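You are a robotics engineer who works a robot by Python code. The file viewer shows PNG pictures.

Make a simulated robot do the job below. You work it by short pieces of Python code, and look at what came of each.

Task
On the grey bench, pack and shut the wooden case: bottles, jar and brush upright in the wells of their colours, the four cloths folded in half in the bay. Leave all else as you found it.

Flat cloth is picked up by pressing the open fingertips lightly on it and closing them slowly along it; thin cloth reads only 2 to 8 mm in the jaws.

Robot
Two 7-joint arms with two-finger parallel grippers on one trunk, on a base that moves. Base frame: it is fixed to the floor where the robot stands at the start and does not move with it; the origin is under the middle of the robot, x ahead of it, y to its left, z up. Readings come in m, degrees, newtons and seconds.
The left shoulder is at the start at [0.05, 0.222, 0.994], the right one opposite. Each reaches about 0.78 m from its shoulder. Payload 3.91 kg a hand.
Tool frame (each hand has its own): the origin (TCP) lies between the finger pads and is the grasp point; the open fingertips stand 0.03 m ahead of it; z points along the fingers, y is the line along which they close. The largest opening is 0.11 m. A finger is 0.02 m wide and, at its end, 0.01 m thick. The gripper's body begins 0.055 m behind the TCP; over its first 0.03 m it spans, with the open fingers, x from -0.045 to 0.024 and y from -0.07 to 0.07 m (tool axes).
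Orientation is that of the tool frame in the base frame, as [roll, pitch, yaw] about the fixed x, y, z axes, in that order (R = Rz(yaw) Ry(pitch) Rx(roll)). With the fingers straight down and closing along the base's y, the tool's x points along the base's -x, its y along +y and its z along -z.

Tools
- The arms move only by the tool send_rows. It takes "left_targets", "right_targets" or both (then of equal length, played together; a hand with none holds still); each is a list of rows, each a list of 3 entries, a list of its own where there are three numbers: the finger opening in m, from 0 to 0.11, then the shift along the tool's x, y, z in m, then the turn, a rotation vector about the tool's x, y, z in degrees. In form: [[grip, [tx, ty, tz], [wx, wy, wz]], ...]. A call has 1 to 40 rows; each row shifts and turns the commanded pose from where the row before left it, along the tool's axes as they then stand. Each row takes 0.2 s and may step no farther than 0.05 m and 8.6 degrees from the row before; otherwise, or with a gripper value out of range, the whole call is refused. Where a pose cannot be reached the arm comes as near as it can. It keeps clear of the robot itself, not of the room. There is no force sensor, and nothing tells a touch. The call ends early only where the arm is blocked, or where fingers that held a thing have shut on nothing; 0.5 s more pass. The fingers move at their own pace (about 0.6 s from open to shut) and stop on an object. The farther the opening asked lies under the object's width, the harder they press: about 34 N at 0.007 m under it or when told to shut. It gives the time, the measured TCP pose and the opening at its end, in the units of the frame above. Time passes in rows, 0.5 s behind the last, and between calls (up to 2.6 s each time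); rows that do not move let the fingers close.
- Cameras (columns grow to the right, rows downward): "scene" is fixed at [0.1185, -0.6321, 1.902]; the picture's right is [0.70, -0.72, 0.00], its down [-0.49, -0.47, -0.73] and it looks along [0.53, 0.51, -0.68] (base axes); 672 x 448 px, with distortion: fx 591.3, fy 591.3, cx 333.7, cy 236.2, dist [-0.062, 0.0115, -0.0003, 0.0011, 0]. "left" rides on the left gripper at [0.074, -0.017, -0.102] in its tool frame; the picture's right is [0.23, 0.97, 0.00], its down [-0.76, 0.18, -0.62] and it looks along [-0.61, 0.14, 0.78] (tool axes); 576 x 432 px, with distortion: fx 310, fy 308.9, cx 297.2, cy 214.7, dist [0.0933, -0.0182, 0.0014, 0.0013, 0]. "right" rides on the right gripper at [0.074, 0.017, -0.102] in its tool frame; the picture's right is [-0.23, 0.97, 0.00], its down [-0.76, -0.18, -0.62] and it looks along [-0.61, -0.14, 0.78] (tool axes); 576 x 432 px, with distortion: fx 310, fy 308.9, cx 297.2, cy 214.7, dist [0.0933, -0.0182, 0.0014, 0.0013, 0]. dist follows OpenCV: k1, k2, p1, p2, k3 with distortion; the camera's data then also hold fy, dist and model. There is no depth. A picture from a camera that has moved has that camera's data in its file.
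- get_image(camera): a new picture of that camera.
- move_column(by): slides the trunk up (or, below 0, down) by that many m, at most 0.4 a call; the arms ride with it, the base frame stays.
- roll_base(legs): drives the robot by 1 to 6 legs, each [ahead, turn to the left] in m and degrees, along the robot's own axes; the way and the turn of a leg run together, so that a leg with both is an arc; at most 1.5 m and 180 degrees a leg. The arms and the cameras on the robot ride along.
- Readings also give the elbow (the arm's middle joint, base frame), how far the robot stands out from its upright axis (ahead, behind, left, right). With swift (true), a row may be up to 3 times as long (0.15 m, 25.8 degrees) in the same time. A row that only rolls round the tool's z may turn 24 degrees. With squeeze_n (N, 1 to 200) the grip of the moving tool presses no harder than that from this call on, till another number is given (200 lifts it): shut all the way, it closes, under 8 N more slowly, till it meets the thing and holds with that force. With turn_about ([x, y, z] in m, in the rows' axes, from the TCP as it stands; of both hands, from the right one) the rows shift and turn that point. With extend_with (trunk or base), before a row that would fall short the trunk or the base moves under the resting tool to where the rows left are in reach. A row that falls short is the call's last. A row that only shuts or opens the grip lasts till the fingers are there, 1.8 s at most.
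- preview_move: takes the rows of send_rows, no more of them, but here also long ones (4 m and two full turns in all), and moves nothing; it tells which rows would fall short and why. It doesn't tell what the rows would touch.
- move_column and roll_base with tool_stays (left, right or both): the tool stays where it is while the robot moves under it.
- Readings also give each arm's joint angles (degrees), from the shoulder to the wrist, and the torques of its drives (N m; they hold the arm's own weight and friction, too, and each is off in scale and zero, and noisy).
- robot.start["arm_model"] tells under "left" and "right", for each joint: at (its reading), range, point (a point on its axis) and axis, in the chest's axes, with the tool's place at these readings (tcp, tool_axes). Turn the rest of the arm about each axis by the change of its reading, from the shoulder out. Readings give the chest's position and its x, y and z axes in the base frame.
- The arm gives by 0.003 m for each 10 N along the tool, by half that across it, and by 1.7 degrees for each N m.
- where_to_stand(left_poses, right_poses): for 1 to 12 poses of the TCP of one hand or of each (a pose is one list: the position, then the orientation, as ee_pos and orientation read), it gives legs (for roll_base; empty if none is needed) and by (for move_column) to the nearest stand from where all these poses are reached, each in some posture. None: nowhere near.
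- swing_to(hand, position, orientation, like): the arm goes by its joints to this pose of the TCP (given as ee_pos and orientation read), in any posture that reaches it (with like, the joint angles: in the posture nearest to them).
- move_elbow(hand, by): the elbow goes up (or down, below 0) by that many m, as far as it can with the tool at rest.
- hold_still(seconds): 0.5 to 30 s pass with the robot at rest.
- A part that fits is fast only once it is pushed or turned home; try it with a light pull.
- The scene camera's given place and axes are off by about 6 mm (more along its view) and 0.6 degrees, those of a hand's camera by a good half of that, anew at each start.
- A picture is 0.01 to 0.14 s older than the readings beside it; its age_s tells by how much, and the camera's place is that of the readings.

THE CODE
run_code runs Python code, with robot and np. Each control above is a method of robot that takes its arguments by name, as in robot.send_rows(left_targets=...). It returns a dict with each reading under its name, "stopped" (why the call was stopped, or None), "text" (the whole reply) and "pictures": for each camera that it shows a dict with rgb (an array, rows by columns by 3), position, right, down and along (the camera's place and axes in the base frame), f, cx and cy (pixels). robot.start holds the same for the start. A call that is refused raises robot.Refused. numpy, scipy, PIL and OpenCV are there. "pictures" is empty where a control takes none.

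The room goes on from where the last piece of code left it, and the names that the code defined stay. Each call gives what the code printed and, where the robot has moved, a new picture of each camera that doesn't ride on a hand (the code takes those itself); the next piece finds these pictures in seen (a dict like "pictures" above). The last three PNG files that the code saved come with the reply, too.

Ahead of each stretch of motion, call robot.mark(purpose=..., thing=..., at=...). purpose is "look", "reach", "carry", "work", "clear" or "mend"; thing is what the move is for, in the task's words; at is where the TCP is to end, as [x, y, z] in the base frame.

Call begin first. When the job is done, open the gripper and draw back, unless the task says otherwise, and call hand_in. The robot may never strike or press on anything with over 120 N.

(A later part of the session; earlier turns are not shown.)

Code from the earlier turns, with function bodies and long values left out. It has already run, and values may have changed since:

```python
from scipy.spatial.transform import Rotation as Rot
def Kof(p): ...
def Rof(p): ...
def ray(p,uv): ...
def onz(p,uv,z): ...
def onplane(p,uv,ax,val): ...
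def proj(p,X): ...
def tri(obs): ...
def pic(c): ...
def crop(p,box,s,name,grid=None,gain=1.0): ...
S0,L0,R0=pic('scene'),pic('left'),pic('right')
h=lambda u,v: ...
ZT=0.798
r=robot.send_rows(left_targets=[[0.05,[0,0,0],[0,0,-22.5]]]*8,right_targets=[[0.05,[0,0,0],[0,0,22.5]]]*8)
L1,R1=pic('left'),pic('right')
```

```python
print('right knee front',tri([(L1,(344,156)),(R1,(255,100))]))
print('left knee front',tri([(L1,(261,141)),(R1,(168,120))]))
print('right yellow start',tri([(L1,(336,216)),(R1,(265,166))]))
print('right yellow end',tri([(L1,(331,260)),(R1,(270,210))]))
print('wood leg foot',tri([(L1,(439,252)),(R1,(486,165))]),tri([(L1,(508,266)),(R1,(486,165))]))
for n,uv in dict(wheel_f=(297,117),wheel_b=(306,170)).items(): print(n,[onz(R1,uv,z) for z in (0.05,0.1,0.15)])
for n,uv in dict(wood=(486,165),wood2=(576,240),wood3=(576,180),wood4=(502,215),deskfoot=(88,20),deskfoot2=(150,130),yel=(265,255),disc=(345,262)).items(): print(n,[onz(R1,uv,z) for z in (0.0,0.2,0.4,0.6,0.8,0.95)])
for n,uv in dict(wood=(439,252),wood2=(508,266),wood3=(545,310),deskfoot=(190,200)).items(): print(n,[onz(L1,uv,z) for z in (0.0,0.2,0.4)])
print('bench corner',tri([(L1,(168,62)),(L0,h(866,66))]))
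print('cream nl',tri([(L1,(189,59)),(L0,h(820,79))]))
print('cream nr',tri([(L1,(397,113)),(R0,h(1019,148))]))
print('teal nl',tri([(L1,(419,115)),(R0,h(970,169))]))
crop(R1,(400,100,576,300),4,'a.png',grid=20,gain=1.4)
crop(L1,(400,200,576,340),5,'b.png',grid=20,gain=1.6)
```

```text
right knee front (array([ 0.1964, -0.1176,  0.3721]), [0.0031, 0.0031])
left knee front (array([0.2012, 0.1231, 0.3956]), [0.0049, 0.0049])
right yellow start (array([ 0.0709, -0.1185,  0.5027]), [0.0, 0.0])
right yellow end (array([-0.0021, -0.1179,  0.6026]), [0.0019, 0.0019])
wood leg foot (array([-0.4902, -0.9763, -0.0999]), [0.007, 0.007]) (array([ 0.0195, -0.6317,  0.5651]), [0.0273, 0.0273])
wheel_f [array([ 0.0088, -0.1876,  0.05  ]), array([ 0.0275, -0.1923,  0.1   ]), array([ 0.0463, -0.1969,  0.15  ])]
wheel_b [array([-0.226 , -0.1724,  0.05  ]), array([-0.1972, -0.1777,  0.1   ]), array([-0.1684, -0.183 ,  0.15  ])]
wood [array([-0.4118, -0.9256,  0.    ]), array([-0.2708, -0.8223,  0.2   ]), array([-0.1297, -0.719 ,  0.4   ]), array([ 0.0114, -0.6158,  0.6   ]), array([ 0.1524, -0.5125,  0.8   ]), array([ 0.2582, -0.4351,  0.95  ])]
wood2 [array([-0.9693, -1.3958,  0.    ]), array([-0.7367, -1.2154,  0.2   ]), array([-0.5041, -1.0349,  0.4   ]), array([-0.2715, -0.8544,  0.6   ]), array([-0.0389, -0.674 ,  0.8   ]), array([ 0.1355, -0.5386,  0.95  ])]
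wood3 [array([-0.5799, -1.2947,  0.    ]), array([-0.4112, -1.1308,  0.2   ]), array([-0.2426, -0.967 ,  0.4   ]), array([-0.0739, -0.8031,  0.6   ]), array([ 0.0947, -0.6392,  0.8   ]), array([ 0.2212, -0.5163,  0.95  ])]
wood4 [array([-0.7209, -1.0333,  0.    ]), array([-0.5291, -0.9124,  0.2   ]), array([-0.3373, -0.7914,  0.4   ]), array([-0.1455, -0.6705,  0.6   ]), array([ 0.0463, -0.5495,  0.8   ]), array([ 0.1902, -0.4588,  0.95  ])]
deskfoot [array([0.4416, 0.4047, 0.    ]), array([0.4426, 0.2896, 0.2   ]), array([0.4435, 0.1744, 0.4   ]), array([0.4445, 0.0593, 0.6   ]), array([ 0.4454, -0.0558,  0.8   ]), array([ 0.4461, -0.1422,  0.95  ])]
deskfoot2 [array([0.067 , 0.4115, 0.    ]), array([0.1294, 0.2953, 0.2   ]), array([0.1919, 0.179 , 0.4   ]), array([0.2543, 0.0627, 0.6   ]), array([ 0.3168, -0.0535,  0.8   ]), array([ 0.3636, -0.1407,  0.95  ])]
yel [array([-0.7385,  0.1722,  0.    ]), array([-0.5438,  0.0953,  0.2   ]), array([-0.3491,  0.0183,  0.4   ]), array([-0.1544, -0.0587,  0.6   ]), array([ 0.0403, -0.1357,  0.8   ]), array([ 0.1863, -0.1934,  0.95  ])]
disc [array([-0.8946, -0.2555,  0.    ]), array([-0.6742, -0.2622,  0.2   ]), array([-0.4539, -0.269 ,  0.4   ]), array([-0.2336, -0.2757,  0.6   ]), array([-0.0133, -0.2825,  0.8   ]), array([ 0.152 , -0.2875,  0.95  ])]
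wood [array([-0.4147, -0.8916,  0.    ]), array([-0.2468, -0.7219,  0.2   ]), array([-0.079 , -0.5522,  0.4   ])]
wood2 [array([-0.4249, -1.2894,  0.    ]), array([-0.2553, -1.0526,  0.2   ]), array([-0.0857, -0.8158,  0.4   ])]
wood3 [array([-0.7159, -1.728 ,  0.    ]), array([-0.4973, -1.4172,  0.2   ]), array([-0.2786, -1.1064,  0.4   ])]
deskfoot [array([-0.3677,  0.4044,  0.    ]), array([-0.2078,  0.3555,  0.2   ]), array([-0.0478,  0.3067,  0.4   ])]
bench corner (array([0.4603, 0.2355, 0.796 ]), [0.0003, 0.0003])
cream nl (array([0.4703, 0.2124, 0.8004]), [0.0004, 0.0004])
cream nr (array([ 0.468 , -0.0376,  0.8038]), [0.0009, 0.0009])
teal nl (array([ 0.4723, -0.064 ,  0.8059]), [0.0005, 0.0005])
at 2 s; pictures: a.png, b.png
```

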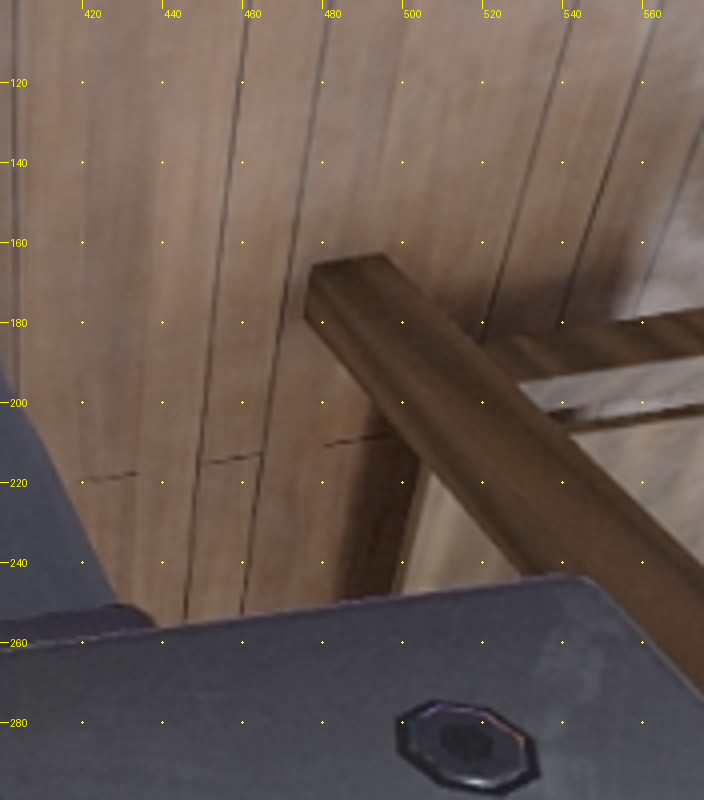

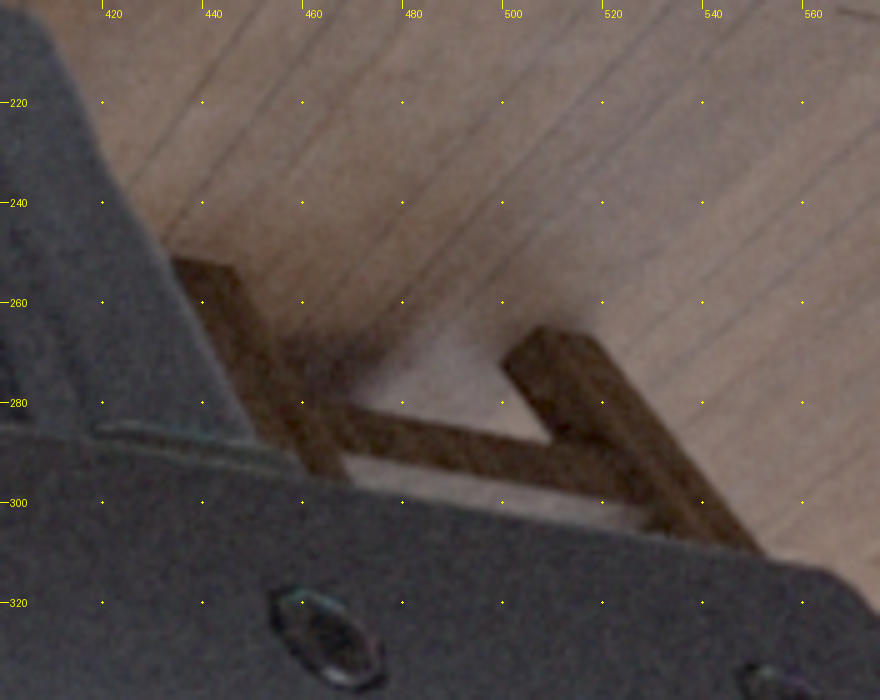

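```python
from scipy.optimize import least_squares
AM=robot.start['arm_model']
def rotm(a,th):
    a=np.array(a,float);a/=np.linalg.norm(a);K=np.array([[0,-a[2],a[1]],[a[2],0,-a[0]],[-a[1],a[0],0]])
    return np.eye(3)+np.sin(th)*K+(1-np.cos(th))*K@K
def fk(hd,q):
    m=AM[hd];R=np.eye(3);t=np.zeros(3);pts=[];axs=[]
    for i in range(7):
        p=np.array(m['point'][i]);pts.append(R@p+t);axs.append(R@np.array(m['axis'][i]))
        Ri=rotm(m['axis'][i],np.radians(q[i]-m['at'][i]))
        t=t+R@(p-Ri@p);R=R@Ri
    return R@np.array(m['tcp'])+t,R@np.array(m['tool_axes']).T,np.array(pts),np.array(axs)
def Rz(d): return rotm([0,0,1],np.radians(d))
def Ry(d): return rotm([0,1,0],np.radians(d))
def Rx(d): return rotm([1,0,0],np.radians(d))
def Rtool(yaw,tilt=0,tdir=0):
    # fingers down, tool x at yaw; then fingers tipped by tilt toward the horizontal direction tdir
    return Rz(tdir)@Ry(-tilt)@Rz(-tdir)@Rz(yaw)@Rx(180)
def eul(R): return Rot.from_matrix(R).as_euler('xyz',degrees=True)
def Reul(e): return Rot.from_euler('xyz',e,degrees=True).as_matrix()
def tochest(st,P,R):
    Rb=Rz(st[2]);return Rb.T@(np.array(P)-np.array([st[0],st[1],st[3]])),Rb.T@R
def ik(hd,P,R,q0,wq=0.002):
    rg=np.array(AM[hd]['range'],float)
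    q0=np.clip(np.array(q0,float),rg[:,0]+.1,rg[:,1]-.1)
    def f(q):
        p,r,_,_=fk(hd,q)
        return np.r_[(p-P)*100,Rot.from_matrix(R.T@r).as_rotvec()*20,(q-q0)*wq]
    s=least_squares(f,q0,bounds=(rg[:,0],rg[:,1]),max_nfev=80)
    return s.x,np.linalg.norm(s.fun[:6])
for hd in ('left','right'):
    p,R,pts,_=fk(hd,r[hd+'_joint angles']);print(p,eul(R))
    print('zero',fk(hd,[0]*7)[:3])
rng=np.random.default_rng(0)
def family(hd,st,P,R,n=40):
    Pc,Rc=tochest(st,P,R);rg=np.array(AM[hd]['range'],float);out=[]
    for k in range(n):
        q,e=ik(hd,Pc,Rc,rng.uniform(rg[:,0],rg[:,1]),wq=0.0005)
        if e<0.05: out.append((q,fk(hd,q)[2][3],np.min(np.minimum(q-rg[:,0],rg[:,1]-q))))
    out.sort(key=lambda o:o[1][2]);return out
st=(0.27,-0.31,15,0.9935)
for hd,P,R in [('left',[0.596,0.19,0.83],Rtool(90)),('right',[0.596,-0.012,0.83],Rtool(-90)),('left',[0.88,0.045,0.936],Rtool(90,40)),('right',[0.88,-0.155,0.936],Rtool(-90,40))]:
    print(hd,P)
    for q,e,m in family(hd,st,P,R,30): print(np.round(q),np.round(e,2),round(m))
```

```text
[0.507  0.0966 0.0905] [179.8403   0.071    0.1393]
zero (array([ 0.0499,  0.2222, -0.7756]), array([[-1.    ,  0.0001,  0.0002],
       [ 0.0001,  1.    , -0.    ],
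       [-0.0002, -0.    , -1.    ]]), array([[ 0.05  ,  0.1578,  0.    ],
       [ 0.05  ,  0.2222,  0.    ],
       [ 0.05  ,  0.2222, -0.0893],
       [ 0.07  ,  0.2223, -0.2976],
       [ 0.05  ,  0.2223, -0.3897],
       [ 0.05  ,  0.2222, -0.5856],
       [ 0.0499,  0.2222, -0.6406]]))
[ 0.3733 -0.2792  0.1232] [-179.7422   -0.0736   -0.1264]
zero (array([ 0.0498, -0.222 , -0.7756]), array([[-1.    ,  0.    , -0.    ],
       [ 0.    ,  1.    , -0.    ],
       [ 0.    , -0.0001, -1.    ]]), array([[ 0.05  , -0.1578,  0.    ],
       [ 0.05  , -0.2222,  0.    ],
       [ 0.0499, -0.2222, -0.0893],
       [ 0.0699, -0.2221, -0.2976],
       [ 0.0499, -0.2221, -0.3898],
       [ 0.0499, -0.2221, -0.5856],
       [ 0.0499, -0.2221, -0.6406]]))
left [0.596, 0.19, 0.83]
[ 70. -15.  59.  93. 110. 115.   7.] [ 0.33  0.16 -0.09] 0
[  51.   58.  -30.   93. -110.  115.   95.] [ 0.19  0.47 -0.09] 0
[  51.   58.  -30.   93. -110.  115.   95.] [ 0.19  0.47 -0.09] 0
[  60.   64.  -45.   93.   78. -108.  -83.] [ 0.18  0.48 -0.06] 7
[-55. 115.  49.  93. 104. -81. -83.] [0.17 0.49 0.07] 11
[-53. 116.  46.  93. -75.  79.  96.] [0.17 0.48 0.07] 13
[-50. 117.  41.  93. -73.  77.  96.] [0.17 0.48 0.08] 16
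[-49. 118.  40.  93. 108. -77. -85.] [0.17 0.48 0.09] 17
[-49. 118.  39.  93. -72.  77.  95.] [0.17 0.48 0.09] 17
[110. -19. 110.  93.  72.  76.   7.] [0.32 0.14 0.09] 4
[ 135.   60. -147.   93.  -69.   74.   94.] [0.18 0.47 0.1 ] 0
[ 135.   60. -147.   93.  -69.   74.   94.] [0.18 0.47 0.1 ] 0
[112. -18. 114.  93.  69.  73.   7.] [0.32 0.15 0.1 ] 5
[-44. 121.  31.  93. -68.  73.  94.] [0.18 0.47 0.11] 22
[ 113.  -17.  115.   93. -112.  -72. -172.] [0.32 0.15 0.11] 0
[114. -17. 116.  93.  67.  72.   8.] [0.32 0.15 0.11] 6
[124. -11. 130.  93.  54.  62.  15.] [0.3  0.18 0.15] 12
[-35. 147.  -2.  93. -33.  51.  74.] [0.21 0.38 0.19] 0
[ 135.    2.  147.   93. -151.  -50. -150.] [0.27 0.24 0.2 ] 0
right [0.596, -0.012, 0.83]
left [0.88, 0.045, 0.936]
[  69.   -2.    3.   63.    6.  -93. -103.] [ 0.33  0.21 -0.09] 21
[  69.    3.   -7.   63. -164.   92.   83.] [ 0.33  0.24 -0.09] 0
[  69.    3.   -7.   63. -164.   92.   83.] [ 0.33  0.24 -0.09] 0
[ 72. -15.  25.  63. 164.  92.  64.] [ 0.33  0.15 -0.07] 0
[ 72.  14. -25.  63.  34. -87. -87.] [ 0.33  0.28 -0.07] 28
[ 76.  19. -37.  63.  44. -83. -82.] [ 0.33  0.31 -0.06] 32
[ 78. -23.  43.  63. 148.  88.  55.] [ 0.33  0.12 -0.04] 0
[ 78. -23.  43.  63. 148.  88.  55.] [ 0.33  0.12 -0.04] 0
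[ 78. -23.  43.  63. 148.  88.  55.] [ 0.33  0.12 -0.04] 0
[  81.   25.  -52.   63. -124.   77.  104.] [ 0.33  0.33 -0.03] 38
[  84.   26.  -57.   63. -121.   75.  105.] [ 0.32  0.34 -0.02] 40
[ 94.  30. -79.  63.  75. -65. -71.] [0.32 0.35 0.02] 50
[ 96.  30. -83.  63.  78. -63. -70.] [0.32 0.35 0.03] 52
[ 99.  30. -89.  63. -99.  61. 110.] [0.31 0.35 0.04] 53
[102.  30. -94.  63. -95.  59. 111.] [0.31 0.35 0.05] 53
[104.  30. -98.  63.  88. -56. -69.] [0.31 0.35 0.06] 49
[ 105.   30. -100.   63.  -91.   56.  111.] [0.31 0.35 0.06] 47
[ 110.   29. -111.   63.  -82.   51.  111.] [0.31 0.35 0.09] 36
[ 112.   28. -115.   63.  -79.   49.  110.] [0.3  0.35 0.09] 32
[122. -23. 137.  63.  80.  49.  37.] [0.3  0.12 0.13] 0
[ 121.   22. -136.   63.  -58.   39.  105.] [0.3  0.32 0.13] 11
[124. -20. 144.  63.  72.  45.  39.] [0.29 0.13 0.15] 3
right [0.88, -0.155, 0.936]
[ 69. -23. -16.  59. 160.  98. 125.] [ 0.31 -0.1  -0.08] 0
[ 69. -23. -16.  59. 160.  98. 125.] [ 0.31 -0.1  -0.08] 0
[ 69. -23. -16.  59. -20. -98. -55.] [ 0.31 -0.1  -0.08] 0
[ 69. -23. -16.  59. -20. -98. -55.] [ 0.31 -0.1  -0.08] 0
[  75.  -12.  -37.   59.    6. -100.  -42.] [ 0.33 -0.15 -0.06] 11
[ 79.  -8. -46.  59.  16. -99. -36.] [ 0.34 -0.17 -0.04] 15
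[ 82.  -5. -53.  59.  24. -98. -32.] [ 0.34 -0.18 -0.03] 17
[ 86.  -3. -62.  59.  33. -95. -28.] [ 0.35 -0.19 -0.01] 20
[ 99.   1. -86.  59.  58. -85. -18.] [ 0.34 -0.21  0.05] 24
[104.   1. -96.  59.  67. -80. -15.] [ 0.34 -0.21  0.07] 24
[ 107.    1. -102.   59. -108.   78.  166.] [ 0.34 -0.21  0.08] 6
[ 115.   -2. -116.   59.   86.  -70.  -13.] [ 0.32 -0.19  0.12] 21
[ 116.   -3. -119.   59.   88.  -68.  -13.] [ 0.32 -0.19  0.12] 20
at 2 s; pictures: none, as the robot has not moved
```

```python
AX={hd:np.round(fk(hd,[0]*7)[3]) for hd in ('left','right')}
print(AX)
RG=np.array(AM['left']['range'],float)
SH={'left':np.array([0.05,0.2222,0]),'right':np.array([0.05,-0.2222,0])}
R0t=np.diag([-1.,1,-1])
def wrap(a): return (np.array(a)+180)%360-180
e0=np.array([0.02,0,-0.2976]);f0=np.array([-0.02,0,-0.288])
q4s=np.linspace(8,144,300)
def wvec(hd,q4): return e0+rotm(AX[hd][3],np.radians(q4))@f0
DD=np.array([np.linalg.norm(wvec('left',q)) for q in q4s])
def aik(hd,P,R,psis=np.arange(-180,180,10.)):
    """all solutions over the swivel; P,R in chest axes"""
    A=AX[hd];W=P-0.19*R[:,2]-SH[hd];d=np.linalg.norm(W)
    if d>DD.max() or d<DD.min(): return np.zeros((0,7)),np.zeros((0,3))
    q4=np.interp(-d,-DD,q4s);w=wvec(hd,q4);R4=rotm(A[3],np.radians(q4))
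    n=W/d;u=np.array([0,0,-1.])+n*n[2];u/=np.linalg.norm(u)
    a=w/np.linalg.norm(w);b=e0-a*(a@e0);b/=np.linalg.norm(b)
    Rs0=np.c_[n,u,np.cross(n,u)]@np.c_[a,b,np.cross(a,b)].T
    Rs=Rot.from_rotvec(np.outer(np.radians(psis),n)).as_matrix()@Rs0
    E=Rs@e0+SH[hd]
    s=Rot.from_matrix(Rs).as_euler('YXZ',degrees=True)
    Rw=np.transpose(Rs@R4,(0,2,1))@(R@R0t.T)
    t=Rot.from_matrix(Rw).as_euler('ZYZ',degrees=True)
    sg=np.array([A[0][1],A[1][0],A[2][2],1,A[4][2],A[5][1],A[6][2]])
    out=[];Es=[]
    for ss in (s,np.c_[s[:,0]+180,180-s[:,1],s[:,2]+180]):
        for tt in (t,np.c_[t[:,0]+180,-t[:,1],t[:,2]+180]):
            out.append(wrap(np.c_[ss,np.full(len(s),q4),tt]*sg));Es.append(E)
    return np.vstack(out),np.vstack(Es)
def marg(Q): return np.minimum(Q-RG[:,0],RG[:,1]-Q).min(axis=-1)
import warnings;warnings.filterwarnings('ignore')
Pc,Rc=tochest(st,[0.88,-0.155,0.936],Rtool(-90,40))
Q,E=aik('right',Pc,Rc);i=np.argmax(marg(Q));print(Q[i],fk('right',Q[i])[0]-Pc,np.abs(fk('right',Q[i])[1]-Rc).max())
Pc,Rc=tochest(st,[0.88,0.045,0.936],Rtool(90,40))
Q,E=aik('left',Pc,Rc);i=np.argmax(marg(Q));print(Q[i],fk('left',Q[i])[0]-Pc,np.abs(fk('left',Q[i])[1]-Rc).max())
def best(hd,st,P,R,flip=None):
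    Q,E=aik(hd,*tochest(st,P,R))
    if len(Q)==0: return -99,None
    m=marg(Q).copy()
    m[Q[:,1]>85]=-90
    if flip is not None: m[(Q[:,5]<0)!=flip]=-90
    i=np.argmax(m);return m[i],Q[i]
CY=dict(cream=0.087,teal=-0.196,purple=-0.48,red=-0.761)
sets={k:[('left',[0.596,y+.1,0.83],Rtool(90)),('right',[0.596,y-.1,0.83],Rtool(-90))] for k,y in CY.items()}
sets['bay']=[('left',[0.89,0.045,0.94],Rtool(90,40)),('right',[0.89,-0.155,0.94],Rtool(-90,40)),('left',[0.75,0.045,0.85],Rtool(90,35)),('right',[0.75,-0.155,0.85],Rtool(-90,35))]
for flip in (True,False):
  for xb,yb in [(0.27,-0.15),(0.27,-0.25),(0.27,-0.33),(0.27,-0.45)]:
    for zc in (1.05,):
        line=[]
        for k,ps in sets.items():
            hs=np.arange(-70,61,10);ms=[min(best(hd,(xb,yb,a,zc),P,R,flip)[0] for hd,P,R in ps) for a in hs]
            line.append(f"{k}:{hs[np.argmax(ms)]}({max(ms):.0f})")
        print(flip,xb,yb,zc,*line)
```

```text
{'left': array([[ 0., -1.,  0.],
       [ 1.,  0.,  0.],
       [-0.,  0.,  1.],
       [-0., -1.,  0.],
       [-0., -0.,  1.],
       [-0., -1.,  0.],
       [-0.,  0.,  1.]]), 'right': array([[ 0., -1.,  0.],
       [-1.,  0.,  0.],
       [-0., -0., -1.],
       [-0., -1., -0.],
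       [-0.,  0., -1.],
       [ 0., -1.,  0.],
       [-0., -0., -1.]])}
[103.1887   1.1428 -94.3821  58.7046  65.0949 -81.4638 -15.7466] [ 0.      0.     -0.0003] 0.00010639088162747723
[ 99.6743  30.2466 -89.8783  62.8196  82.0041 -60.3142 -69.4395] [-0.0001  0.0001 -0.0001] 0.00012787665746510912
True 0.27 -0.15 1.05 cream:20(35) teal:0(15) purple:-40(35) red:-70(-99) bay:10(30)
True 0.27 -0.25 1.05 cream:40(35) teal:10(16) purple:-20(35) red:-70(-99) bay:20(34)
True 0.27 -0.33 1.05 cream:40(29) teal:10(21) purple:-10(22) red:-40(27) bay:20(28)
True 0.27 -0.45 1.05 cream:-70(-99) teal:30(33) purple:0(16) red:-40(35) bay:-70(-99)
False 0.27 -0.15 1.05 cream:30(21) teal:-20(6) purple:-50(30) red:-70(-99) bay:10(17)
False 0.27 -0.25 1.05 cream:50(29) teal:20(7) purple:-30(22) red:-70(-99) bay:10(16)
False 0.27 -0.33 1.05 cream:50(22) teal:20(15) purple:-20(15) red:-50(20) bay:20(13)
False 0.27 -0.45 1.05 cream:-70(-99) teal:40(24) purple:-20(4) red:-50(27) bay:-70(-99)
at 2 s; pictures: none, as the robot has not moved
```

```python
for uv in [(47,330),(42,405),(40,440),(20,295)]:
    print(uv,[onz(S0,uv,z) for z in (0.9,1.0,1.05,1.1)])
for xb,yb in [(0.26,-0.32),(0.27,-0.33)]:
  for zc in (1.0,1.05,1.1):
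    print(xb,yb,zc)
    hs=np.arange(-55,51,5)
    print('      ',' '.join(f'{a:4d}' for a in hs))
    for k,ps in sets.items():
        ms=[min(best(hd,(xb,yb,a,zc),P,R,True)[0] for hd,P,R in ps) for a in hs]
        print(f'{k:6s}',' '.join(f'{m:4.0f}' if m>-50 else '   .' for m in ms))
for k,a in [('cream',35),('bay',35),('bay',20),('teal',20),('purple',-10),('red',-40)]:
    for hd,P,R in sets[k]:
        m,q=best(hd,(0.27,-0.33,a,1.05),P,R,True)
        print(k,a,hd,round(m),None if q is None else (np.round(q),np.round(fk(hd,q)[2][3],2)))
```

```text
(47, 330) [array([0.2511, 0.3599, 0.9   ]), array([0.2379, 0.2609, 1.    ]), array([0.2312, 0.2114, 1.05  ]), array([0.2246, 0.1619, 1.1   ])]
(42, 405) [array([0.1573, 0.1932, 0.9   ]), array([0.1534, 0.1109, 1.    ]), array([0.1515, 0.0697, 1.05  ]), array([0.1495, 0.0285, 1.1   ])]
(40, 440) [array([0.1199, 0.1263, 0.9   ]), array([0.1198, 0.0506, 1.    ]), array([0.1197, 0.0128, 1.05  ]), array([ 0.1196, -0.0251,  1.1   ])]
(20, 295) [array([0.2538, 0.501 , 0.9   ]), array([0.2403, 0.3879, 1.    ]), array([0.2335, 0.3314, 1.05  ]), array([0.2268, 0.2749, 1.1   ])]
0.26 -0.32 1.0
        -55  -50  -45  -40  -35  -30  -25  -20  -15  -10   -5    0    5   10   15   20   25   30   35   40   45   50
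cream     .    .    .    .    .    .    .    .    .    .    .    .    .  -16   -6    2   10   17   24   30   31   22
teal      .    .    .    .    .    .    .    .    3    6   10   15   19   24   23   19   14   10    5    1    .    .
purple    .    .    3    7   11   16   20   25   29   24   19   15   11    7    4    1    .    .    .    .    .    .
red       .    .   28   25   17    9    0   -9    .    .    .    .    .    .    .    .    .    .    .    .    .    .
bay       .    .    .    .    .    .    .    .    .    .    .    .    .    9   20   29   23    .    .    .    .    .
0.26 -0.32 1.05
        -55  -50  -45  -40  -35  -30  -25  -20  -15  -10   -5    0    5   10   15   20   25   30   35   40   45   50
cream     .    .    .    .    .    .    .    .    .    .    .    .    .  -16   -6    2   10   17   25   31   33   22
teal      .    .    .    .    .    .    .    .    3    7   11   15   19   24   23   19   14   10    6    1    .    .
purple    .    .    3    7   12   16   20   25   29   24   20   15   11    8    4    1    .    .    .    .    .    .
red       .    .   28   25   17    9    0  -10    .    .    .    .    .    .    .    .    .    .    .    .    .    .
bay       .    .    .    .    .    .    .    .    .    .    .    .   -2   11   21   30   27    .    .    .    .    .
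0.26 -0.32 1.1
        -55  -50  -45  -40  -35  -30  -25  -20  -15  -10   -5    0    5   10   15   20   25   30   35   40   45   50
cream     .    .    .    .    .    .    .    .    .    .    .    .    .  -18   -7    1    9   17   24   31   33   20
teal      .    .    .    .    .    .    .    2    5    9   13   17   21   26   25   21   16   12    8    4    0    .
purple    .    2    5   10   14   18   22   27   31   26   22   17   14   10    7    4    1    .    .    .    .  -24
red       .    .   22   24   16    8   -1  -12    .    .    .    .    .    .    .    .    .    .    .    .    .    .
bay       .    .    .    .    .    .    .    .    .    .    .    .   -2   11   21   30   28    .    .    .    .    .
0.27 -0.33 1.0
        -55  -50  -45  -40  -35  -30  -25  -20  -15  -10   -5    0    5   10   15   20   25   30   35   40   45   50
cream     .    .    .    .    .    .    .    .    .    .    .    .    .  -19   -9   -1    7   15   22   29   31   25
teal      .    .    .    .    .    .    .    .    1    4    8   12   17   21   23   19   14   10    6    1    .    .
purple    .    .    .    4    8   13   17   21   26   21   17   13    9    5    2    .    .    .    .    .    .    .
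red       .   21   30   26   19   11    3   -5  -15    .    .    .    .    .    .    .    .    .    .    .    .    .
bay       .    .    .    .    .    .    .    .    .    .    .    .    .    8   18   27   30    .    .    .    .    .
0.27 -0.33 1.05
        -55  -50  -45  -40  -35  -30  -25  -20  -15  -10   -5    0    5   10   15   20   25   30   35   40   45   50
cream     .    .    .    .    .    .    .    .    .    .    .    .    .  -20   -9   -1    7   15   22   29   35   25
teal      .    .    .    .    .    .    .    .    1    5    9   13   17   21   23   19   14   10    6    2    .    .
purple    .    .    0    4    9   13   17   22   26   22   17   13    9    5    2    .    .    .    .    .    .    .
red       .   21   33   27   19   11    3   -5  -15    .    .    .    .    .    .    .    .    .    .    .    .    .
bay       .    .    .    .    .    .    .    .    .    .    .    .   -3   10   20   28   32    .    .    .    .    .
0.27 -0.33 1.1
        -55  -50  -45  -40  -35  -30  -25  -20  -15  -10   -5    0    5   10   15   20   25   30   35   40   45   50
cream     .    .    .    .    .    .    .    .    .    .    .    .    .  -22  -11   -2    6   14   21   29   35   22
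teal      .    .    .    .    .    .    .    1    4    7   11   15   19   23   25   21   17   12    8    4    0    .
purple    .    .    3    7   11   15   19   24   28   24   19   15   11    8    4    1    .    .    .    .    .    .
red       .    9   32   26   18   11    3   -6  -18    .    .    .    .    .    .    .    .    .    .    .    .    .
bay       .    .    .    .    .    .    .    .    .    .    .    .   -3   10   20   29   32    .    .    .    .    .
cream 35 left 33 (array([  99.,   32., -114.,   65.,  105.,  -76.,  -95.]), array([0.31, 0.36, 0.03]))
cream 35 right 22 (array([ 87.,  -1., -92.,  72.,  88., -87.,  18.]), array([ 0.35, -0.2 , -0.02]))
bay 35 left -99 None
bay 35 right 35 (array([ 109.,   28., -112.,   83.,   67.,  -79.,    2.]), array([ 0.31, -0.35,  0.08]))
bay 35 left 45 (array([ 86.,  22., -91.,  75.,  73., -53., -66.]), array([ 0.33,  0.31, -0.02]))
bay 35 right 29 (array([ 102.,   25., -113.,  105.,   64.,  -86.,   29.]), array([ 0.32, -0.33,  0.05]))
bay 20 left 43 (array([ 94.,  20., -90.,  49.,  84., -54., -78.]), array([0.34, 0.31, 0.02]))
bay 20 right 28 (array([ 93.,   5., -88.,  61.,  53., -83., -13.]), array([ 0.35, -0.23,  0.02]))
bay 20 left 50 (array([ 74.,  46., -76.,  94.,  62., -62., -60.]), array([ 0.26,  0.42, -0.06]))
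bay 20 right 28 (array([  99.,    5., -109.,   89.,   65.,  -81.,   19.]), array([ 0.35, -0.23,  0.04]))
teal 20 left 31 (array([  97.,   35., -104.,  113.,   91.,  -79.,  -33.]), array([0.3 , 0.38, 0.02]))
teal 20 right 19 (array([ 115.,   25., -122.,  125.,   98.,  -61.,   22.]), array([ 0.31, -0.33,  0.11]))
purple -10 left 30 (array([  96.,   17., -101.,  114.,   91.,  -79.,   16.]), array([0.34, 0.29, 0.02]))
purple -10 right 22 (array([ 112.,   49., -122.,  122.,   94.,  -70.,  -31.]), array([ 0.25, -0.43,  0.07]))
red -40 left 27 (array([ 87.,   4., -92.,  74.,  88., -87.,  21.]), array([ 0.35,  0.22, -0.02]))
red -40 right 35 (array([  96.,   22., -112.,   53.,  107.,  -78., -102.]), array([ 0.33, -0.31,  0.02]))
at 2 s; pictures: none, as the robot has not moved
```

```python
def simlegs(legs,s=(0,0,0)):
    x,y,a=s;a=np.radians(a)
    for d,t in legs:
        t=np.radians(t)
        if abs(t)<1e-6: x+=d*np.cos(a);y+=d*np.sin(a)
        else: x+=d/t*(np.sin(a+t)-np.sin(a));y-=d/t*(np.cos(a+t)-np.cos(a))
        a+=t
    return x,y,np.degrees(a)
legs=[[0.245,-80],[0.15,0],[0.086,116]]
print(simlegs(legs))
robot.mark(purpose="reach",thing="cream cloth",at=[0.596,0.187,0.95])
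r=robot.move_column(by=0.055);print(r['stopped'],r['chest position'],r['stands out'])
r=robot.roll_base(legs=legs)
print(r['text'])
```

```text
(np.float64(0.2656502503515731), np.float64(-0.31970886943246357), np.float64(36.000000000000014))
None [0.0001, 0.0, 1.0486] [0.61, 0.29, 0.31, 0.47]
clock: 13.1
left_ee_pos: [0.6185, 0.0551, 1.1393]
left_orientation: [179.9, -0.1, 35.8]
left_finger_gap: 0.0499
left_joint angles: [137.2, 5.2, -130.1, 48.7, -34.9, 100.9, 31.5]
left_joint torques: [12.44, 0.49, 2.95, -3.75, -0.06, -0.13, 0.0]
left_elbow: [0.34, 0.023, 1.258]
right_ee_pos: [0.7305, -0.3281, 1.1711]
right_orientation: [-179.8, 0.0, 35.9]
right_finger_gap: 0.0503
right_joint angles: [-13.5, 141.9, 38.1, 86.8, -39.1, 103.2, 27.4]
right_joint torques: [8.52, 4.24, 3.36, -3.54, -0.02, -0.09, 0.02]
right_elbow: [0.596, -0.57, 1.28]
trunk travel left (down, up): [-0.291, 0.192]
robot x, y, heading: [0.2674, -0.3231, 35.8]
stands out: [0.61, 0.29, 0.31, 0.47]
chest position: [0.2648, -0.3201, 1.0485]
chest axes: [[0.811, 0.585, 0.0002], [-0.585, 0.811, 0.0], [-0.0002, -0.0001, 1.0]]
at 13 s; pictures: scene
```

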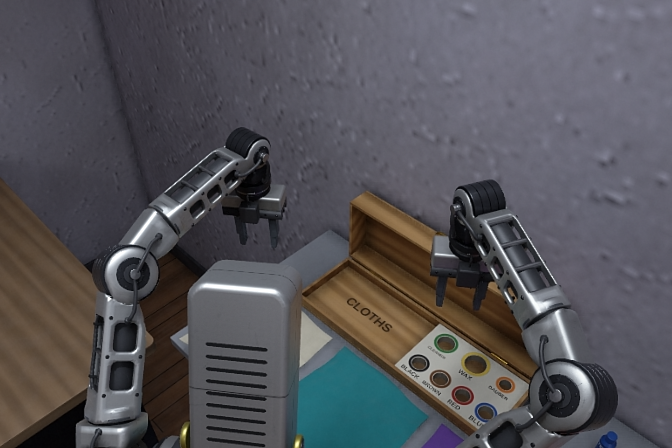

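```python
L2,R2=pic('left'),pic('right');S2=pic('scene')
crop(L2,(0,0,576,432),2,'a.png',grid=40,gain=1.4)
crop(R2,(0,0,576,432),2,'b.png',grid=40,gain=1.2)
def stand(r): 
    c=r['chest position'];ax=r['chest axes'][0]
    return (c[0],c[1],np.degrees(np.arctan2(ax[1],ax[0])),c[2])
st=stand(r);print(st)
for hd,P,R in [('left',[0.596,0.187,0.95],Rtool(90)),('right',[0.596,-0.013,0.95],Rtool(-90))]:
    m,q=best(hd,st,P,R,True);print(hd,m,q,fk(hd,q)[2][3])
    q0=np.array(r[hd+'_joint angles'])
    for t in np.linspace(0,1,11):
        p,Rr,pts,_=fk(hd,q0+(q-q0)*t);T=lambda v:Rz(st[2])@v+np.array([st[0],st[1],st[3]])
        print(round(t,1),T(p),T(pts[3]),T(pts[5]))
```

```text
(0.2648, -0.3201, np.float64(35.804105908899075), 1.0485)
left 26.492227664553184 [ 111.2682   27.8109 -112.6425   61.668   112.2511  -88.5078  -95.9835] [0.3061 0.3447 0.0915]
0.0 [0.6186 0.0552 1.1395] [0.3402 0.0227 1.2583] [0.618  0.0553 1.3295]
0.1 [0.6802 0.0169 1.1392] [0.3405 0.0369 1.2484] [0.6201 0.0716 1.311 ]
0.2 [ 0.7333 -0.0049  1.1694] [0.3401 0.0506 1.2378] [0.6212 0.0872 1.2921]
0.3 [0.7742 0.0066 1.2127] [0.339  0.0638 1.2267] [0.6213 0.102  1.273 ]
0.4 [0.8    0.0543 1.2454] [0.3372 0.0764 1.2152] [0.6205 0.1161 1.2538]
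0.5 [0.8083 0.1259 1.2474] [0.3348 0.0884 1.2032] [0.6188 0.1295 1.2345]
0.6 [0.7974 0.1987 1.2101] [0.3316 0.0998 1.1909] [0.616  0.1423 1.2152]
0.7 [0.7674 0.2492 1.1405] [0.3276 0.1105 1.1783] [0.6124 0.1544 1.1961]
0.8 [0.7204 0.2622 1.0583] [0.323  0.1206 1.1656] [0.6078 0.1658 1.1771]
0.9 [0.6612 0.2369 0.9881] [0.3175 0.1299 1.1528] [0.6023 0.1767 1.1584]
1.0 [0.5959 0.187  0.9499] [0.3114 0.1386 1.14  ] [0.5959 0.1869 1.1399]
right 24.089136402632505 [ 110.3234    1.0891 -100.4361   73.2169  112.3484  -86.7817   15.4214] [ 0.3307 -0.2082  0.1   ]
0.0 [ 0.7303 -0.3282  1.171 ] [ 0.5953 -0.5702  1.2799] [ 0.7307 -0.3285  1.361 ]
0.1 [ 0.7673 -0.345   1.2003] [ 0.5877 -0.6449  1.237 ] [ 0.7784 -0.4604  1.3508]
0.2 [ 0.8231 -0.3783  1.2414] [ 0.59   -0.6937  1.173 ] [ 0.8164 -0.5609  1.2933]
0.3 [ 0.8983 -0.4258  1.2544] [ 0.6061 -0.7099  1.101 ] [ 0.8526 -0.6041  1.2076]
0.4 [ 0.981  -0.443   1.2139] [ 0.635  -0.6924  1.0363] [ 0.8866 -0.5804  1.1229]
0.5 [ 1.0412 -0.3829  1.1372] [ 0.671 -0.645  0.992] [ 0.9086 -0.4984  1.0652]
0.6 [ 1.0393 -0.2471  1.0649] [ 0.7051 -0.5762  0.9767] [ 0.9051 -0.3805  1.0474]
0.7 [ 0.9559 -0.0934  1.0188] [ 0.7271 -0.497   0.9922] [ 0.8661 -0.2545  1.0645]
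0.8 [0.8171 0.009  0.9893] [ 0.7285 -0.4183  1.0335] [ 0.7921 -0.1443  1.0987]
0.9 [0.682  0.0295 0.9633] [ 0.7044 -0.3492  1.09  ] [ 0.6953 -0.0632  1.1285]
1.0 [ 0.596  -0.013   0.9498] [ 0.6548 -0.2955  1.1485] [ 0.5961 -0.013   1.1398]
at 13 s; pictures: a.png, b.png
```

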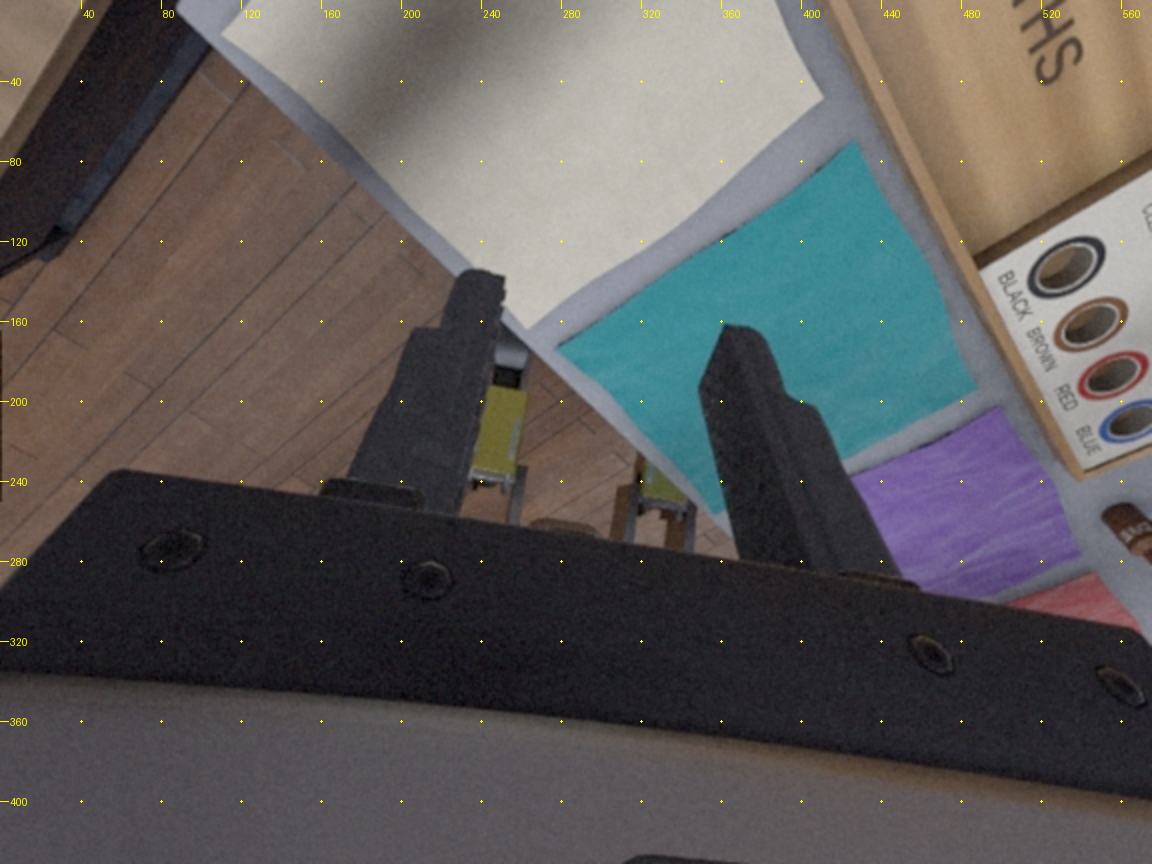

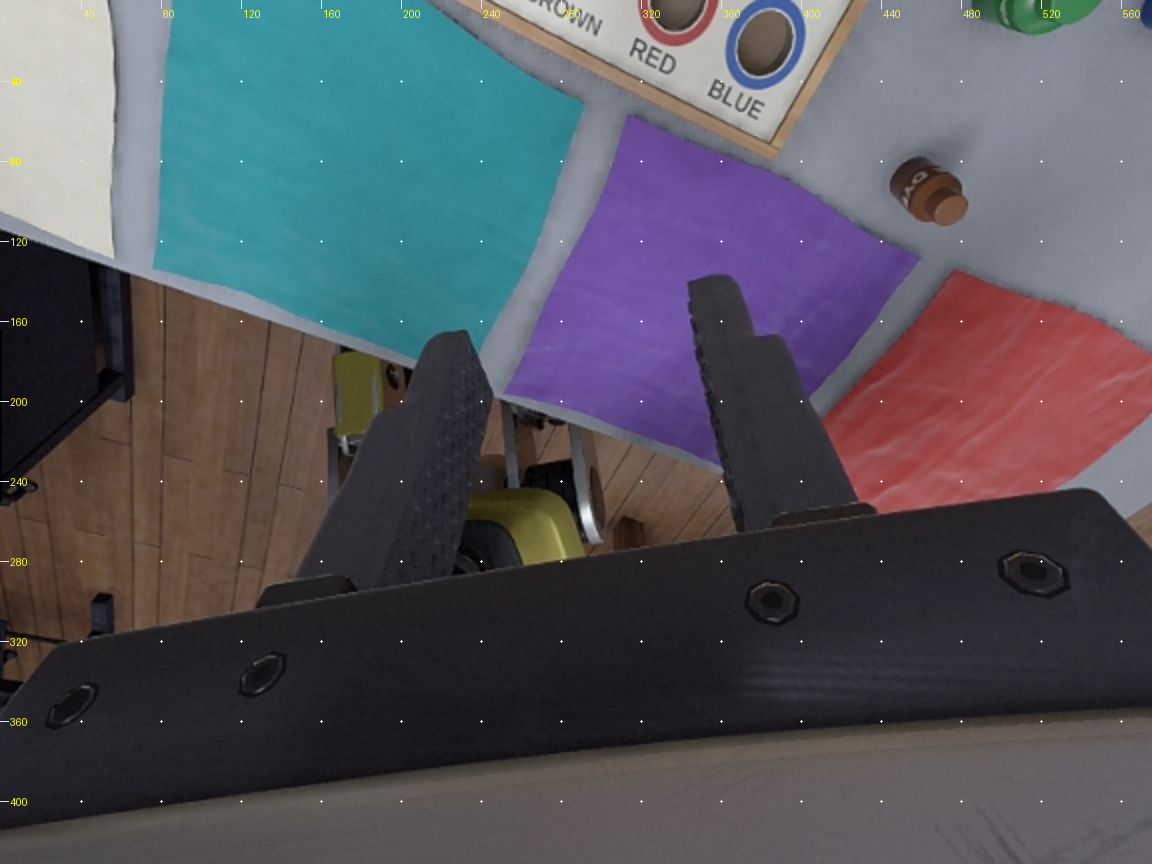

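```python
def toW(st,v): return np.array(v)@Rz(st[2]).T+np.array([st[0],st[1],st[3]])
def swingeval(hd,st,q0,q,n=13):
    P=[];E=[];W=[];T=[]
    for t in np.linspace(0,1,n):
        p,Rr,pts,_=fk(hd,q0+(q-q0)*t);P.append(toW(st,p));E.append(toW(st,pts[3]));W.append(toW(st,pts[5]))
    P=np.array(P);a,b=P[0],P[-1];d=b-a;s=np.clip((P-a)@d/max(d@d,1e-9),0,1)
    dev=np.linalg.norm(P-a-s[:,None]*d,axis=1).max()
    return dev,P[:,0].max(),min(a[2],b[2])-P[:,2].min(),np.array(E)[:,2].min(),np.array(W)[:,0].max()
q0=np.array(r['right_joint angles']);res=[]
for P in [(0.596,-0.013,0.95),(0.6,-0.1,1.0),(0.62,-0.2,1.0),(0.62,-0.2,1.08),(0.65,-0.3,1.0),(0.65,-0.3,1.1),(0.58,-0.3,1.0),(0.7,-0.3,1.0),(0.7,-0.2,1.0)]:
    Q,E=aik('right',*tochest(st,P,Rtool(90)))
    ok=(marg(Q)>3)&(Q[:,1]<88)&(Q[:,5]>0)
    for q,e in zip(Q[ok],E[ok]):
        print(P,np.round(q),np.round(e,2),np.round(swingeval('right',st,q0,q),2))
```

```text
(0.596, -0.013, 0.95) [ 135.  -13. -139.   73.  -22.   66.   -6.] [ 0.26 -0.14  0.19] [0.2  0.83 0.   0.99 0.91]
(0.596, -0.013, 0.95) [ 131.   -9. -132.   73.  -32.   68.   -0.] [ 0.28 -0.16  0.18] [0.21 0.83 0.   0.99 0.91]
(0.596, -0.013, 0.95) [ 126.   -6. -124.   73.  -42.   72.    5.] [ 0.29 -0.18  0.17] [0.22 0.83 0.   0.99 0.91]
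(0.596, -0.013, 0.95) [ 121.   -3. -117.   73.  -51.   76.    9.] [ 0.31 -0.19  0.15] [0.23 0.84 0.   0.99 0.91]
(0.596, -0.013, 0.95) [ 116.   -0. -109.   73.  -59.   81.   13.] [ 0.32 -0.2   0.12] [0.24 0.84 0.   0.98 0.91]
(0.596, -0.013, 0.95) [ 110.    1. -100.   73.  -68.   87.   15.] [ 0.33 -0.21  0.1 ] [0.24 0.84 0.01 0.98 0.91]
(0.596, -0.013, 0.95) [104.   2. -92.  73. -76.  93.  17.] [ 0.34 -0.21  0.07] [0.25 0.84 0.03 0.97 0.91]
(0.596, -0.013, 0.95) [ 99.   2. -84.  73. -83.  98.  18.] [ 0.34 -0.21  0.05] [0.27 0.84 0.04 0.96 0.91]
(0.596, -0.013, 0.95) [ 93.   0. -76.  73. -91. 105.  19.] [ 0.35 -0.21  0.02] [0.28 0.84 0.05 0.95 0.91]
(0.596, -0.013, 0.95) [  87.   -1.  -68.   73. -100.  111.   18.] [ 0.35 -0.2  -0.01] [0.29 0.84 0.07 0.94 0.91]
(0.6, -0.1, 1.0) [ 150.   -0. -139.   94.  -21.   64.   -8.] [ 0.21 -0.21  0.25] [0.16 0.8  0.   1.02 0.87]
(0.6, -0.1, 1.0) [ 145.    5. -132.   94.  -31.   67.   -0.] [ 0.23 -0.23  0.24] [0.17 0.8  0.   1.02 0.87]
(0.6, -0.1, 1.0) [ 139.    9. -124.   94.  -40.   72.    6.] [ 0.25 -0.25  0.22] [0.18 0.8  0.   1.02 0.87]
(0.6, -0.1, 1.0) [ 133.   13. -116.   94.  -48.   77.   12.] [ 0.27 -0.27  0.19] [0.19 0.81 0.   1.02 0.87]
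(0.6, -0.1, 1.0) [ 126.   15. -107.   94.  -56.   83.   16.] [ 0.29 -0.28  0.17] [0.19 0.81 0.   1.01 0.87]
(0.6, -0.1, 1.0) [119.  17. -98.  94. -63.  89.  20.] [ 0.31 -0.29  0.14] [0.2  0.81 0.   1.01 0.87]
(0.6, -0.1, 1.0) [111.  17. -89.  94. -69.  96.  23.] [ 0.32 -0.29  0.11] [0.21 0.81 0.02 1.   0.87]
(0.6, -0.1, 1.0) [104.  17. -80.  94. -76. 103.  25.] [ 0.33 -0.29  0.07] [0.22 0.81 0.03 0.99 0.87]
(0.6, -0.1, 1.0) [ 97.  15. -71.  94. -82. 110.  27.] [ 0.34 -0.28  0.04] [0.22 0.8  0.04 0.98 0.87]
(0.62, -0.2, 1.0) [ 157.   18. -142.  113.  -31.   63.   -6.] [ 0.18 -0.3   0.26] [0.16 0.78 0.   1.04 0.83]
(0.62, -0.2, 1.0) [ 151.   24. -134.  113.  -40.   67.    2.] [ 0.2  -0.33  0.24] [0.16 0.78 0.   1.04 0.83]
(0.62, -0.2, 1.0) [ 144.   29. -125.  113.  -47.   73.    8.] [ 0.22 -0.35  0.21] [0.17 0.78 0.   1.04 0.83]
(0.62, -0.2, 1.0) [ 136.   33. -115.  113.  -54.   80.   14.] [ 0.24 -0.37  0.18] [0.18 0.78 0.   1.04 0.83]
(0.62, -0.2, 1.0) [ 127.   36. -104.  113.  -60.   87.   18.] [ 0.26 -0.38  0.15] [0.18 0.78 0.   1.04 0.82]
(0.62, -0.2, 1.0) [117.  37. -92. 113. -65.  94.  22.] [ 0.27 -0.38  0.11] [0.19 0.78 0.   1.03 0.82]
(0.62, -0.2, 1.0) [106.  36. -80. 113. -70. 102.  26.] [ 0.29 -0.38  0.07] [0.2  0.77 0.01 1.02 0.82]
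(0.62, -0.2, 1.0) [ 97.  34. -69. 113. -75. 110.  28.] [ 0.3  -0.37  0.04] [0.2  0.77 0.02 1.01 0.82]
(0.62, -0.2, 1.08) [ 163.   18. -139.  103.  -25.   77.  -10.] [ 0.15 -0.3   0.27] [0.16 0.77 0.01 1.04 0.85]
(0.62, -0.2, 1.08) [ 157.   23. -131.  103.  -33.   81.   -3.] [ 0.17 -0.33  0.25] [0.16 0.78 0.01 1.05 0.84]
(0.62, -0.2, 1.08) [ 150.   28. -121.  103.  -40.   85.    3.] [ 0.19 -0.35  0.23] [0.17 0.78 0.02 1.05 0.84]
(0.62, -0.2, 1.08) [ 142.   31. -111.  103.  -46.   91.    9.] [ 0.22 -0.36  0.2 ] [0.17 0.78 0.02 1.04 0.83]
(0.62, -0.2, 1.08) [ 134.   33. -100.  103.  -52.   97.   14.] [ 0.24 -0.37  0.18] [0.18 0.78 0.03 1.04 0.83]
(0.62, -0.2, 1.08) [124.  34. -88. 103. -57. 103.  19.] [ 0.26 -0.37  0.15] [0.18 0.77 0.03 1.04 0.83]
(0.62, -0.2, 1.08) [115.  33. -77. 103. -62. 110.  23.] [ 0.28 -0.37  0.11] [0.18 0.77 0.04 1.03 0.83]
(0.65, -0.3, 1.0) [ 156.   48. -136.  124.  -52.   79.    1.] [ 0.15 -0.43  0.19] [0.18 0.76 0.   1.05 0.8 ]
(0.65, -0.3, 1.0) [ 145.   53. -123.  124.  -57.   86.    6.] [ 0.17 -0.45  0.15] [0.18 0.76 0.   1.06 0.79]
(0.65, -0.3, 1.0) [ 131.   57. -106.  124.  -61.   94.   11.] [ 0.19 -0.46  0.11] [0.18 0.76 0.   1.05 0.78]
(0.65, -0.3, 1.0) [115.  58. -88. 124. -65. 102.  15.] [ 0.21 -0.46  0.07] [0.18 0.75 0.   1.05 0.78]
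(0.65, -0.3, 1.0) [ 99.  56. -69. 124. -69. 110.  19.] [ 0.23 -0.46  0.04] [0.18 0.75 0.   1.04 0.78]
(0.65, -0.3, 1.1) [ 163.   44. -131.  111.  -41.   93.   -5.] [ 0.13 -0.42  0.21] [0.18 0.76 0.03 1.06 0.81]
(0.65, -0.3, 1.1) [ 154.   48. -118.  111.  -46.   99.    1.] [ 0.15 -0.43  0.18] [0.18 0.75 0.03 1.06 0.81]
(0.65, -0.3, 1.1) [ 142.   51. -103.  111.  -50.  105.    7.] [ 0.18 -0.44  0.16] [0.18 0.75 0.03 1.06 0.8 ]
(0.65, -0.3, 1.1) [129.  52. -87. 111. -54. 111.  12.] [ 0.2  -0.44  0.13] [0.18 0.75 0.03 1.05 0.79]
(0.58, -0.3, 1.0) [ 164.   42. -135.  134.  -43.   72.    9.] [ 0.13 -0.41  0.22] [0.15 0.75 0.   1.06 0.78]
(0.58, -0.3, 1.0) [ 154.   47. -123.  134.  -48.   78.   15.] [ 0.15 -0.43  0.19] [0.16 0.75 0.   1.06 0.77]
(0.58, -0.3, 1.0) [ 141.   51. -110.  134.  -53.   85.   21.] [ 0.18 -0.44  0.15] [0.16 0.75 0.   1.06 0.77]
(0.58, -0.3, 1.0) [127.  53. -94. 134. -56.  93.  27.] [ 0.21 -0.45  0.11] [0.16 0.75 0.   1.05 0.76]
(0.58, -0.3, 1.0) [112.  53. -78. 134. -59. 101.  32.] [ 0.23 -0.45  0.08] [0.16 0.74 0.   1.05 0.76]
(0.58, -0.3, 1.0) [ 98.  50. -63. 134. -62. 109.  37.] [ 0.25 -0.44  0.04] [0.16 0.74 0.   1.03 0.76]
(0.7, -0.3, 1.0) [ 154.   48. -140.  116.  -53.   80.   -8.] [ 0.16 -0.43  0.18] [0.19 0.77 0.01 1.05 0.82]
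(0.7, -0.3, 1.0) [ 145.   53. -127.  116.  -59.   87.   -3.] [ 0.17 -0.45  0.15] [0.2  0.77 0.01 1.06 0.81]
(0.7, -0.3, 1.0) [ 132.   57. -111.  116.  -64.   94.    1.] [ 0.19 -0.46  0.11] [0.2  0.77 0.01 1.05 0.81]
(0.7, -0.3, 1.0) [116.  59. -92. 116. -69. 102.   4.] [ 0.2  -0.47  0.07] [0.2  0.77 0.01 1.05 0.8 ]
(0.7, -0.3, 1.0) [100.  58. -73. 116. -73. 110.   7.] [ 0.22 -0.46  0.04] [0.2  0.76 0.01 1.04 0.8 ]
(0.7, -0.2, 1.0) [ 148.   24. -142.  101.  -40.   70.  -12.] [ 0.21 -0.33  0.23] [0.19 0.8  0.01 1.04 0.86]
(0.7, -0.2, 1.0) [ 142.   30. -133.  101.  -48.   75.   -6.] [ 0.22 -0.36  0.2 ] [0.2  0.8  0.01 1.04 0.85]
(0.7, -0.2, 1.0) [ 135.   34. -122.  101.  -55.   81.   -1.] [ 0.24 -0.38  0.17] [0.2  0.8  0.01 1.04 0.85]
(0.7, -0.2, 1.0) [ 127.   38. -111.  101.  -62.   88.    3.] [ 0.25 -0.39  0.14] [0.21 0.8  0.01 1.04 0.85]
(0.7, -0.2, 1.0) [117.  40. -98. 101. -68.  95.   6.] [ 0.27 -0.4   0.11] [0.21 0.8  0.02 1.03 0.85]
(0.7, -0.2, 1.0) [107.  40. -86. 101. -74. 103.   9.] [ 0.28 -0.4   0.07] [0.22 0.8  0.02 1.02 0.85]
(0.7, -0.2, 1.0) [ 98.  39. -73. 101. -79. 110.  11.] [ 0.29 -0.39  0.04] [0.22 0.79 0.03 1.01 0.85]
at 13 s; pictures: none, as the robot has not moved
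```

```python
robot.mark(purpose="reach",thing="cream cloth",at=[0.596,0.187,0.96])
try:
    r=robot.swing_to(hand='left',position=[0.596,0.187,0.96],orientation=[180,0,90],like=[115,26,-118,61,108,-85,-97])
    print(r['text'])
    robot.mark(purpose="reach",thing="cream cloth",at=[0.6,-0.1,1.0])
    r=robot.swing_to(hand='right',position=[0.6,-0.1,1.0],orientation=[180,0,90],like=[139,9,-124,94,-40,72,6])
    print(r['text'])
except robot.Refused as e: print('refused',e)
```

```text
clock: 18.7
left_ee_pos: [0.5958, 0.1871, 0.9593]
left_orientation: [-179.9, -0.1, 90.0]
left_finger_gap: 0.0499
left_joint angles: [111.4, 27.7, -111.0, 61.0, 111.4, -90.3, -96.0]
left_joint torques: [14.3, -1.82, 5.32, -1.64, -0.02, -0.2, -0.05]
left_elbow: [0.312, 0.138, 1.141]
right_ee_pos: [0.7307, -0.3278, 1.171]
right_orientation: [-179.8, 0.0, 35.9]
right_finger_gap: 0.0503
right_joint angles: [-13.5, 141.9, 38.1, 86.8, -39.1, 103.2, 27.4]
right_joint torques: [8.3, 5.08, 3.56, -3.24, -0.03, -0.09, -0.01]
right_elbow: [0.596, -0.57, 1.28]
trunk travel left (down, up): [-0.291, 0.192]
robot x, y, heading: [0.2674, -0.3231, 35.8]
stands out: [0.62, 0.29, 0.42, 0.47]
chest position: [0.265, -0.32, 1.0485]
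chest axes: [[0.811, 0.5851, 0.0], [-0.5851, 0.811, 0.0], [0.0, 0.0, 1.0]]
refused it found no way there; nothing moved
at 19 s; pictures: scene
```

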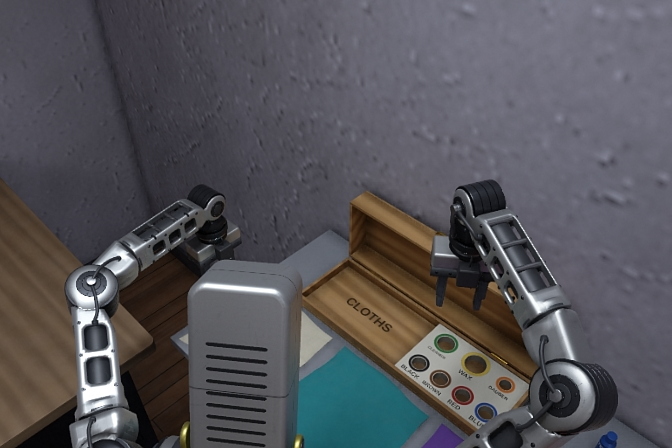

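```python
for P,q in [((0.62,-0.2,1.0),[127,36,-104,113,-60,87,18]),((0.6,-0.25,1.0),[127,45,-100,124,-58,90,22]),((0.58,-0.3,1.0),[127,53,-94,134,-56,93,27]),((0.65,-0.3,1.05),[131,55,-100,118,-58,100,11])]:
    robot.mark(purpose="reach",thing="cream cloth",at=list(P))
    try:
        r=robot.swing_to(hand='right',position=list(P),orientation=[180,0,90],like=q)
        print(r['text']);break
    except robot.Refused as e: print(P,'refused',e)
```

```text
(0.62, -0.2, 1.0) refused it found no way there; nothing moved
clock: 23.8
left_ee_pos: [0.5962, 0.1869, 0.96]
left_orientation: [-179.9, -0.2, 90.0]
left_finger_gap: 0.0499
left_joint angles: [110.7, 27.9, -109.3, 61.0, 110.1, -91.0, -95.7]
left_joint torques: [14.71, -1.16, 5.42, -1.15, -0.02, -0.14, 0.02]
left_elbow: [0.312, 0.139, 1.138]
right_ee_pos: [0.6001, -0.2497, 1.0002]
right_orientation: [-179.9, 0.2, 90.0]
right_finger_gap: 0.0503
right_joint angles: [124.7, 44.5, -97.1, 123.9, -59.8, 91.2, 24.0]
right_joint torques: [10.23, -1.96, 4.43, -2.06, -0.12, 0.04, 0.05]
right_elbow: [0.701, -0.519, 1.175]
trunk travel left (down, up): [-0.291, 0.192]
robot x, y, heading: [0.2674, -0.3231, 35.8]
stands out: [0.62, 0.29, 0.42, 0.48]
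chest position: [0.265, -0.32, 1.0482]
chest axes: [[0.811, 0.5851, 0.0], [-0.5851, 0.811, 0.0001], [0.0001, 0.0, 1.0]]
at 24 s; pictures: scene
```

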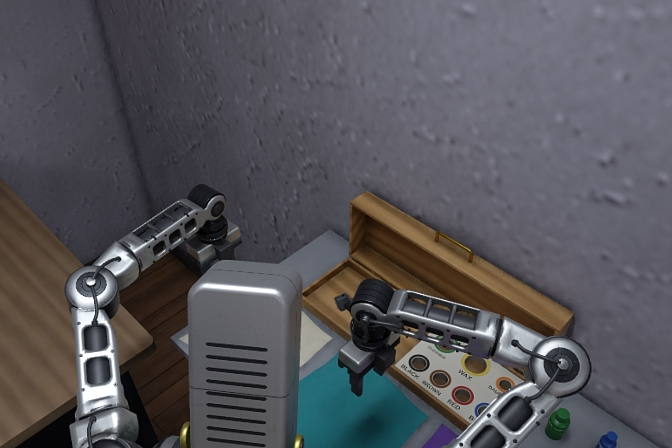

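```python
L3,R3=pic('left'),pic('right')
crop(L3,(0,0,576,432),2,'a.png',grid=40,gain=1.4)
crop(R3,(0,0,576,432),2,'b.png',grid=40,gain=1.2)
```

```text
at 24 s; pictures: a.png, b.png
```

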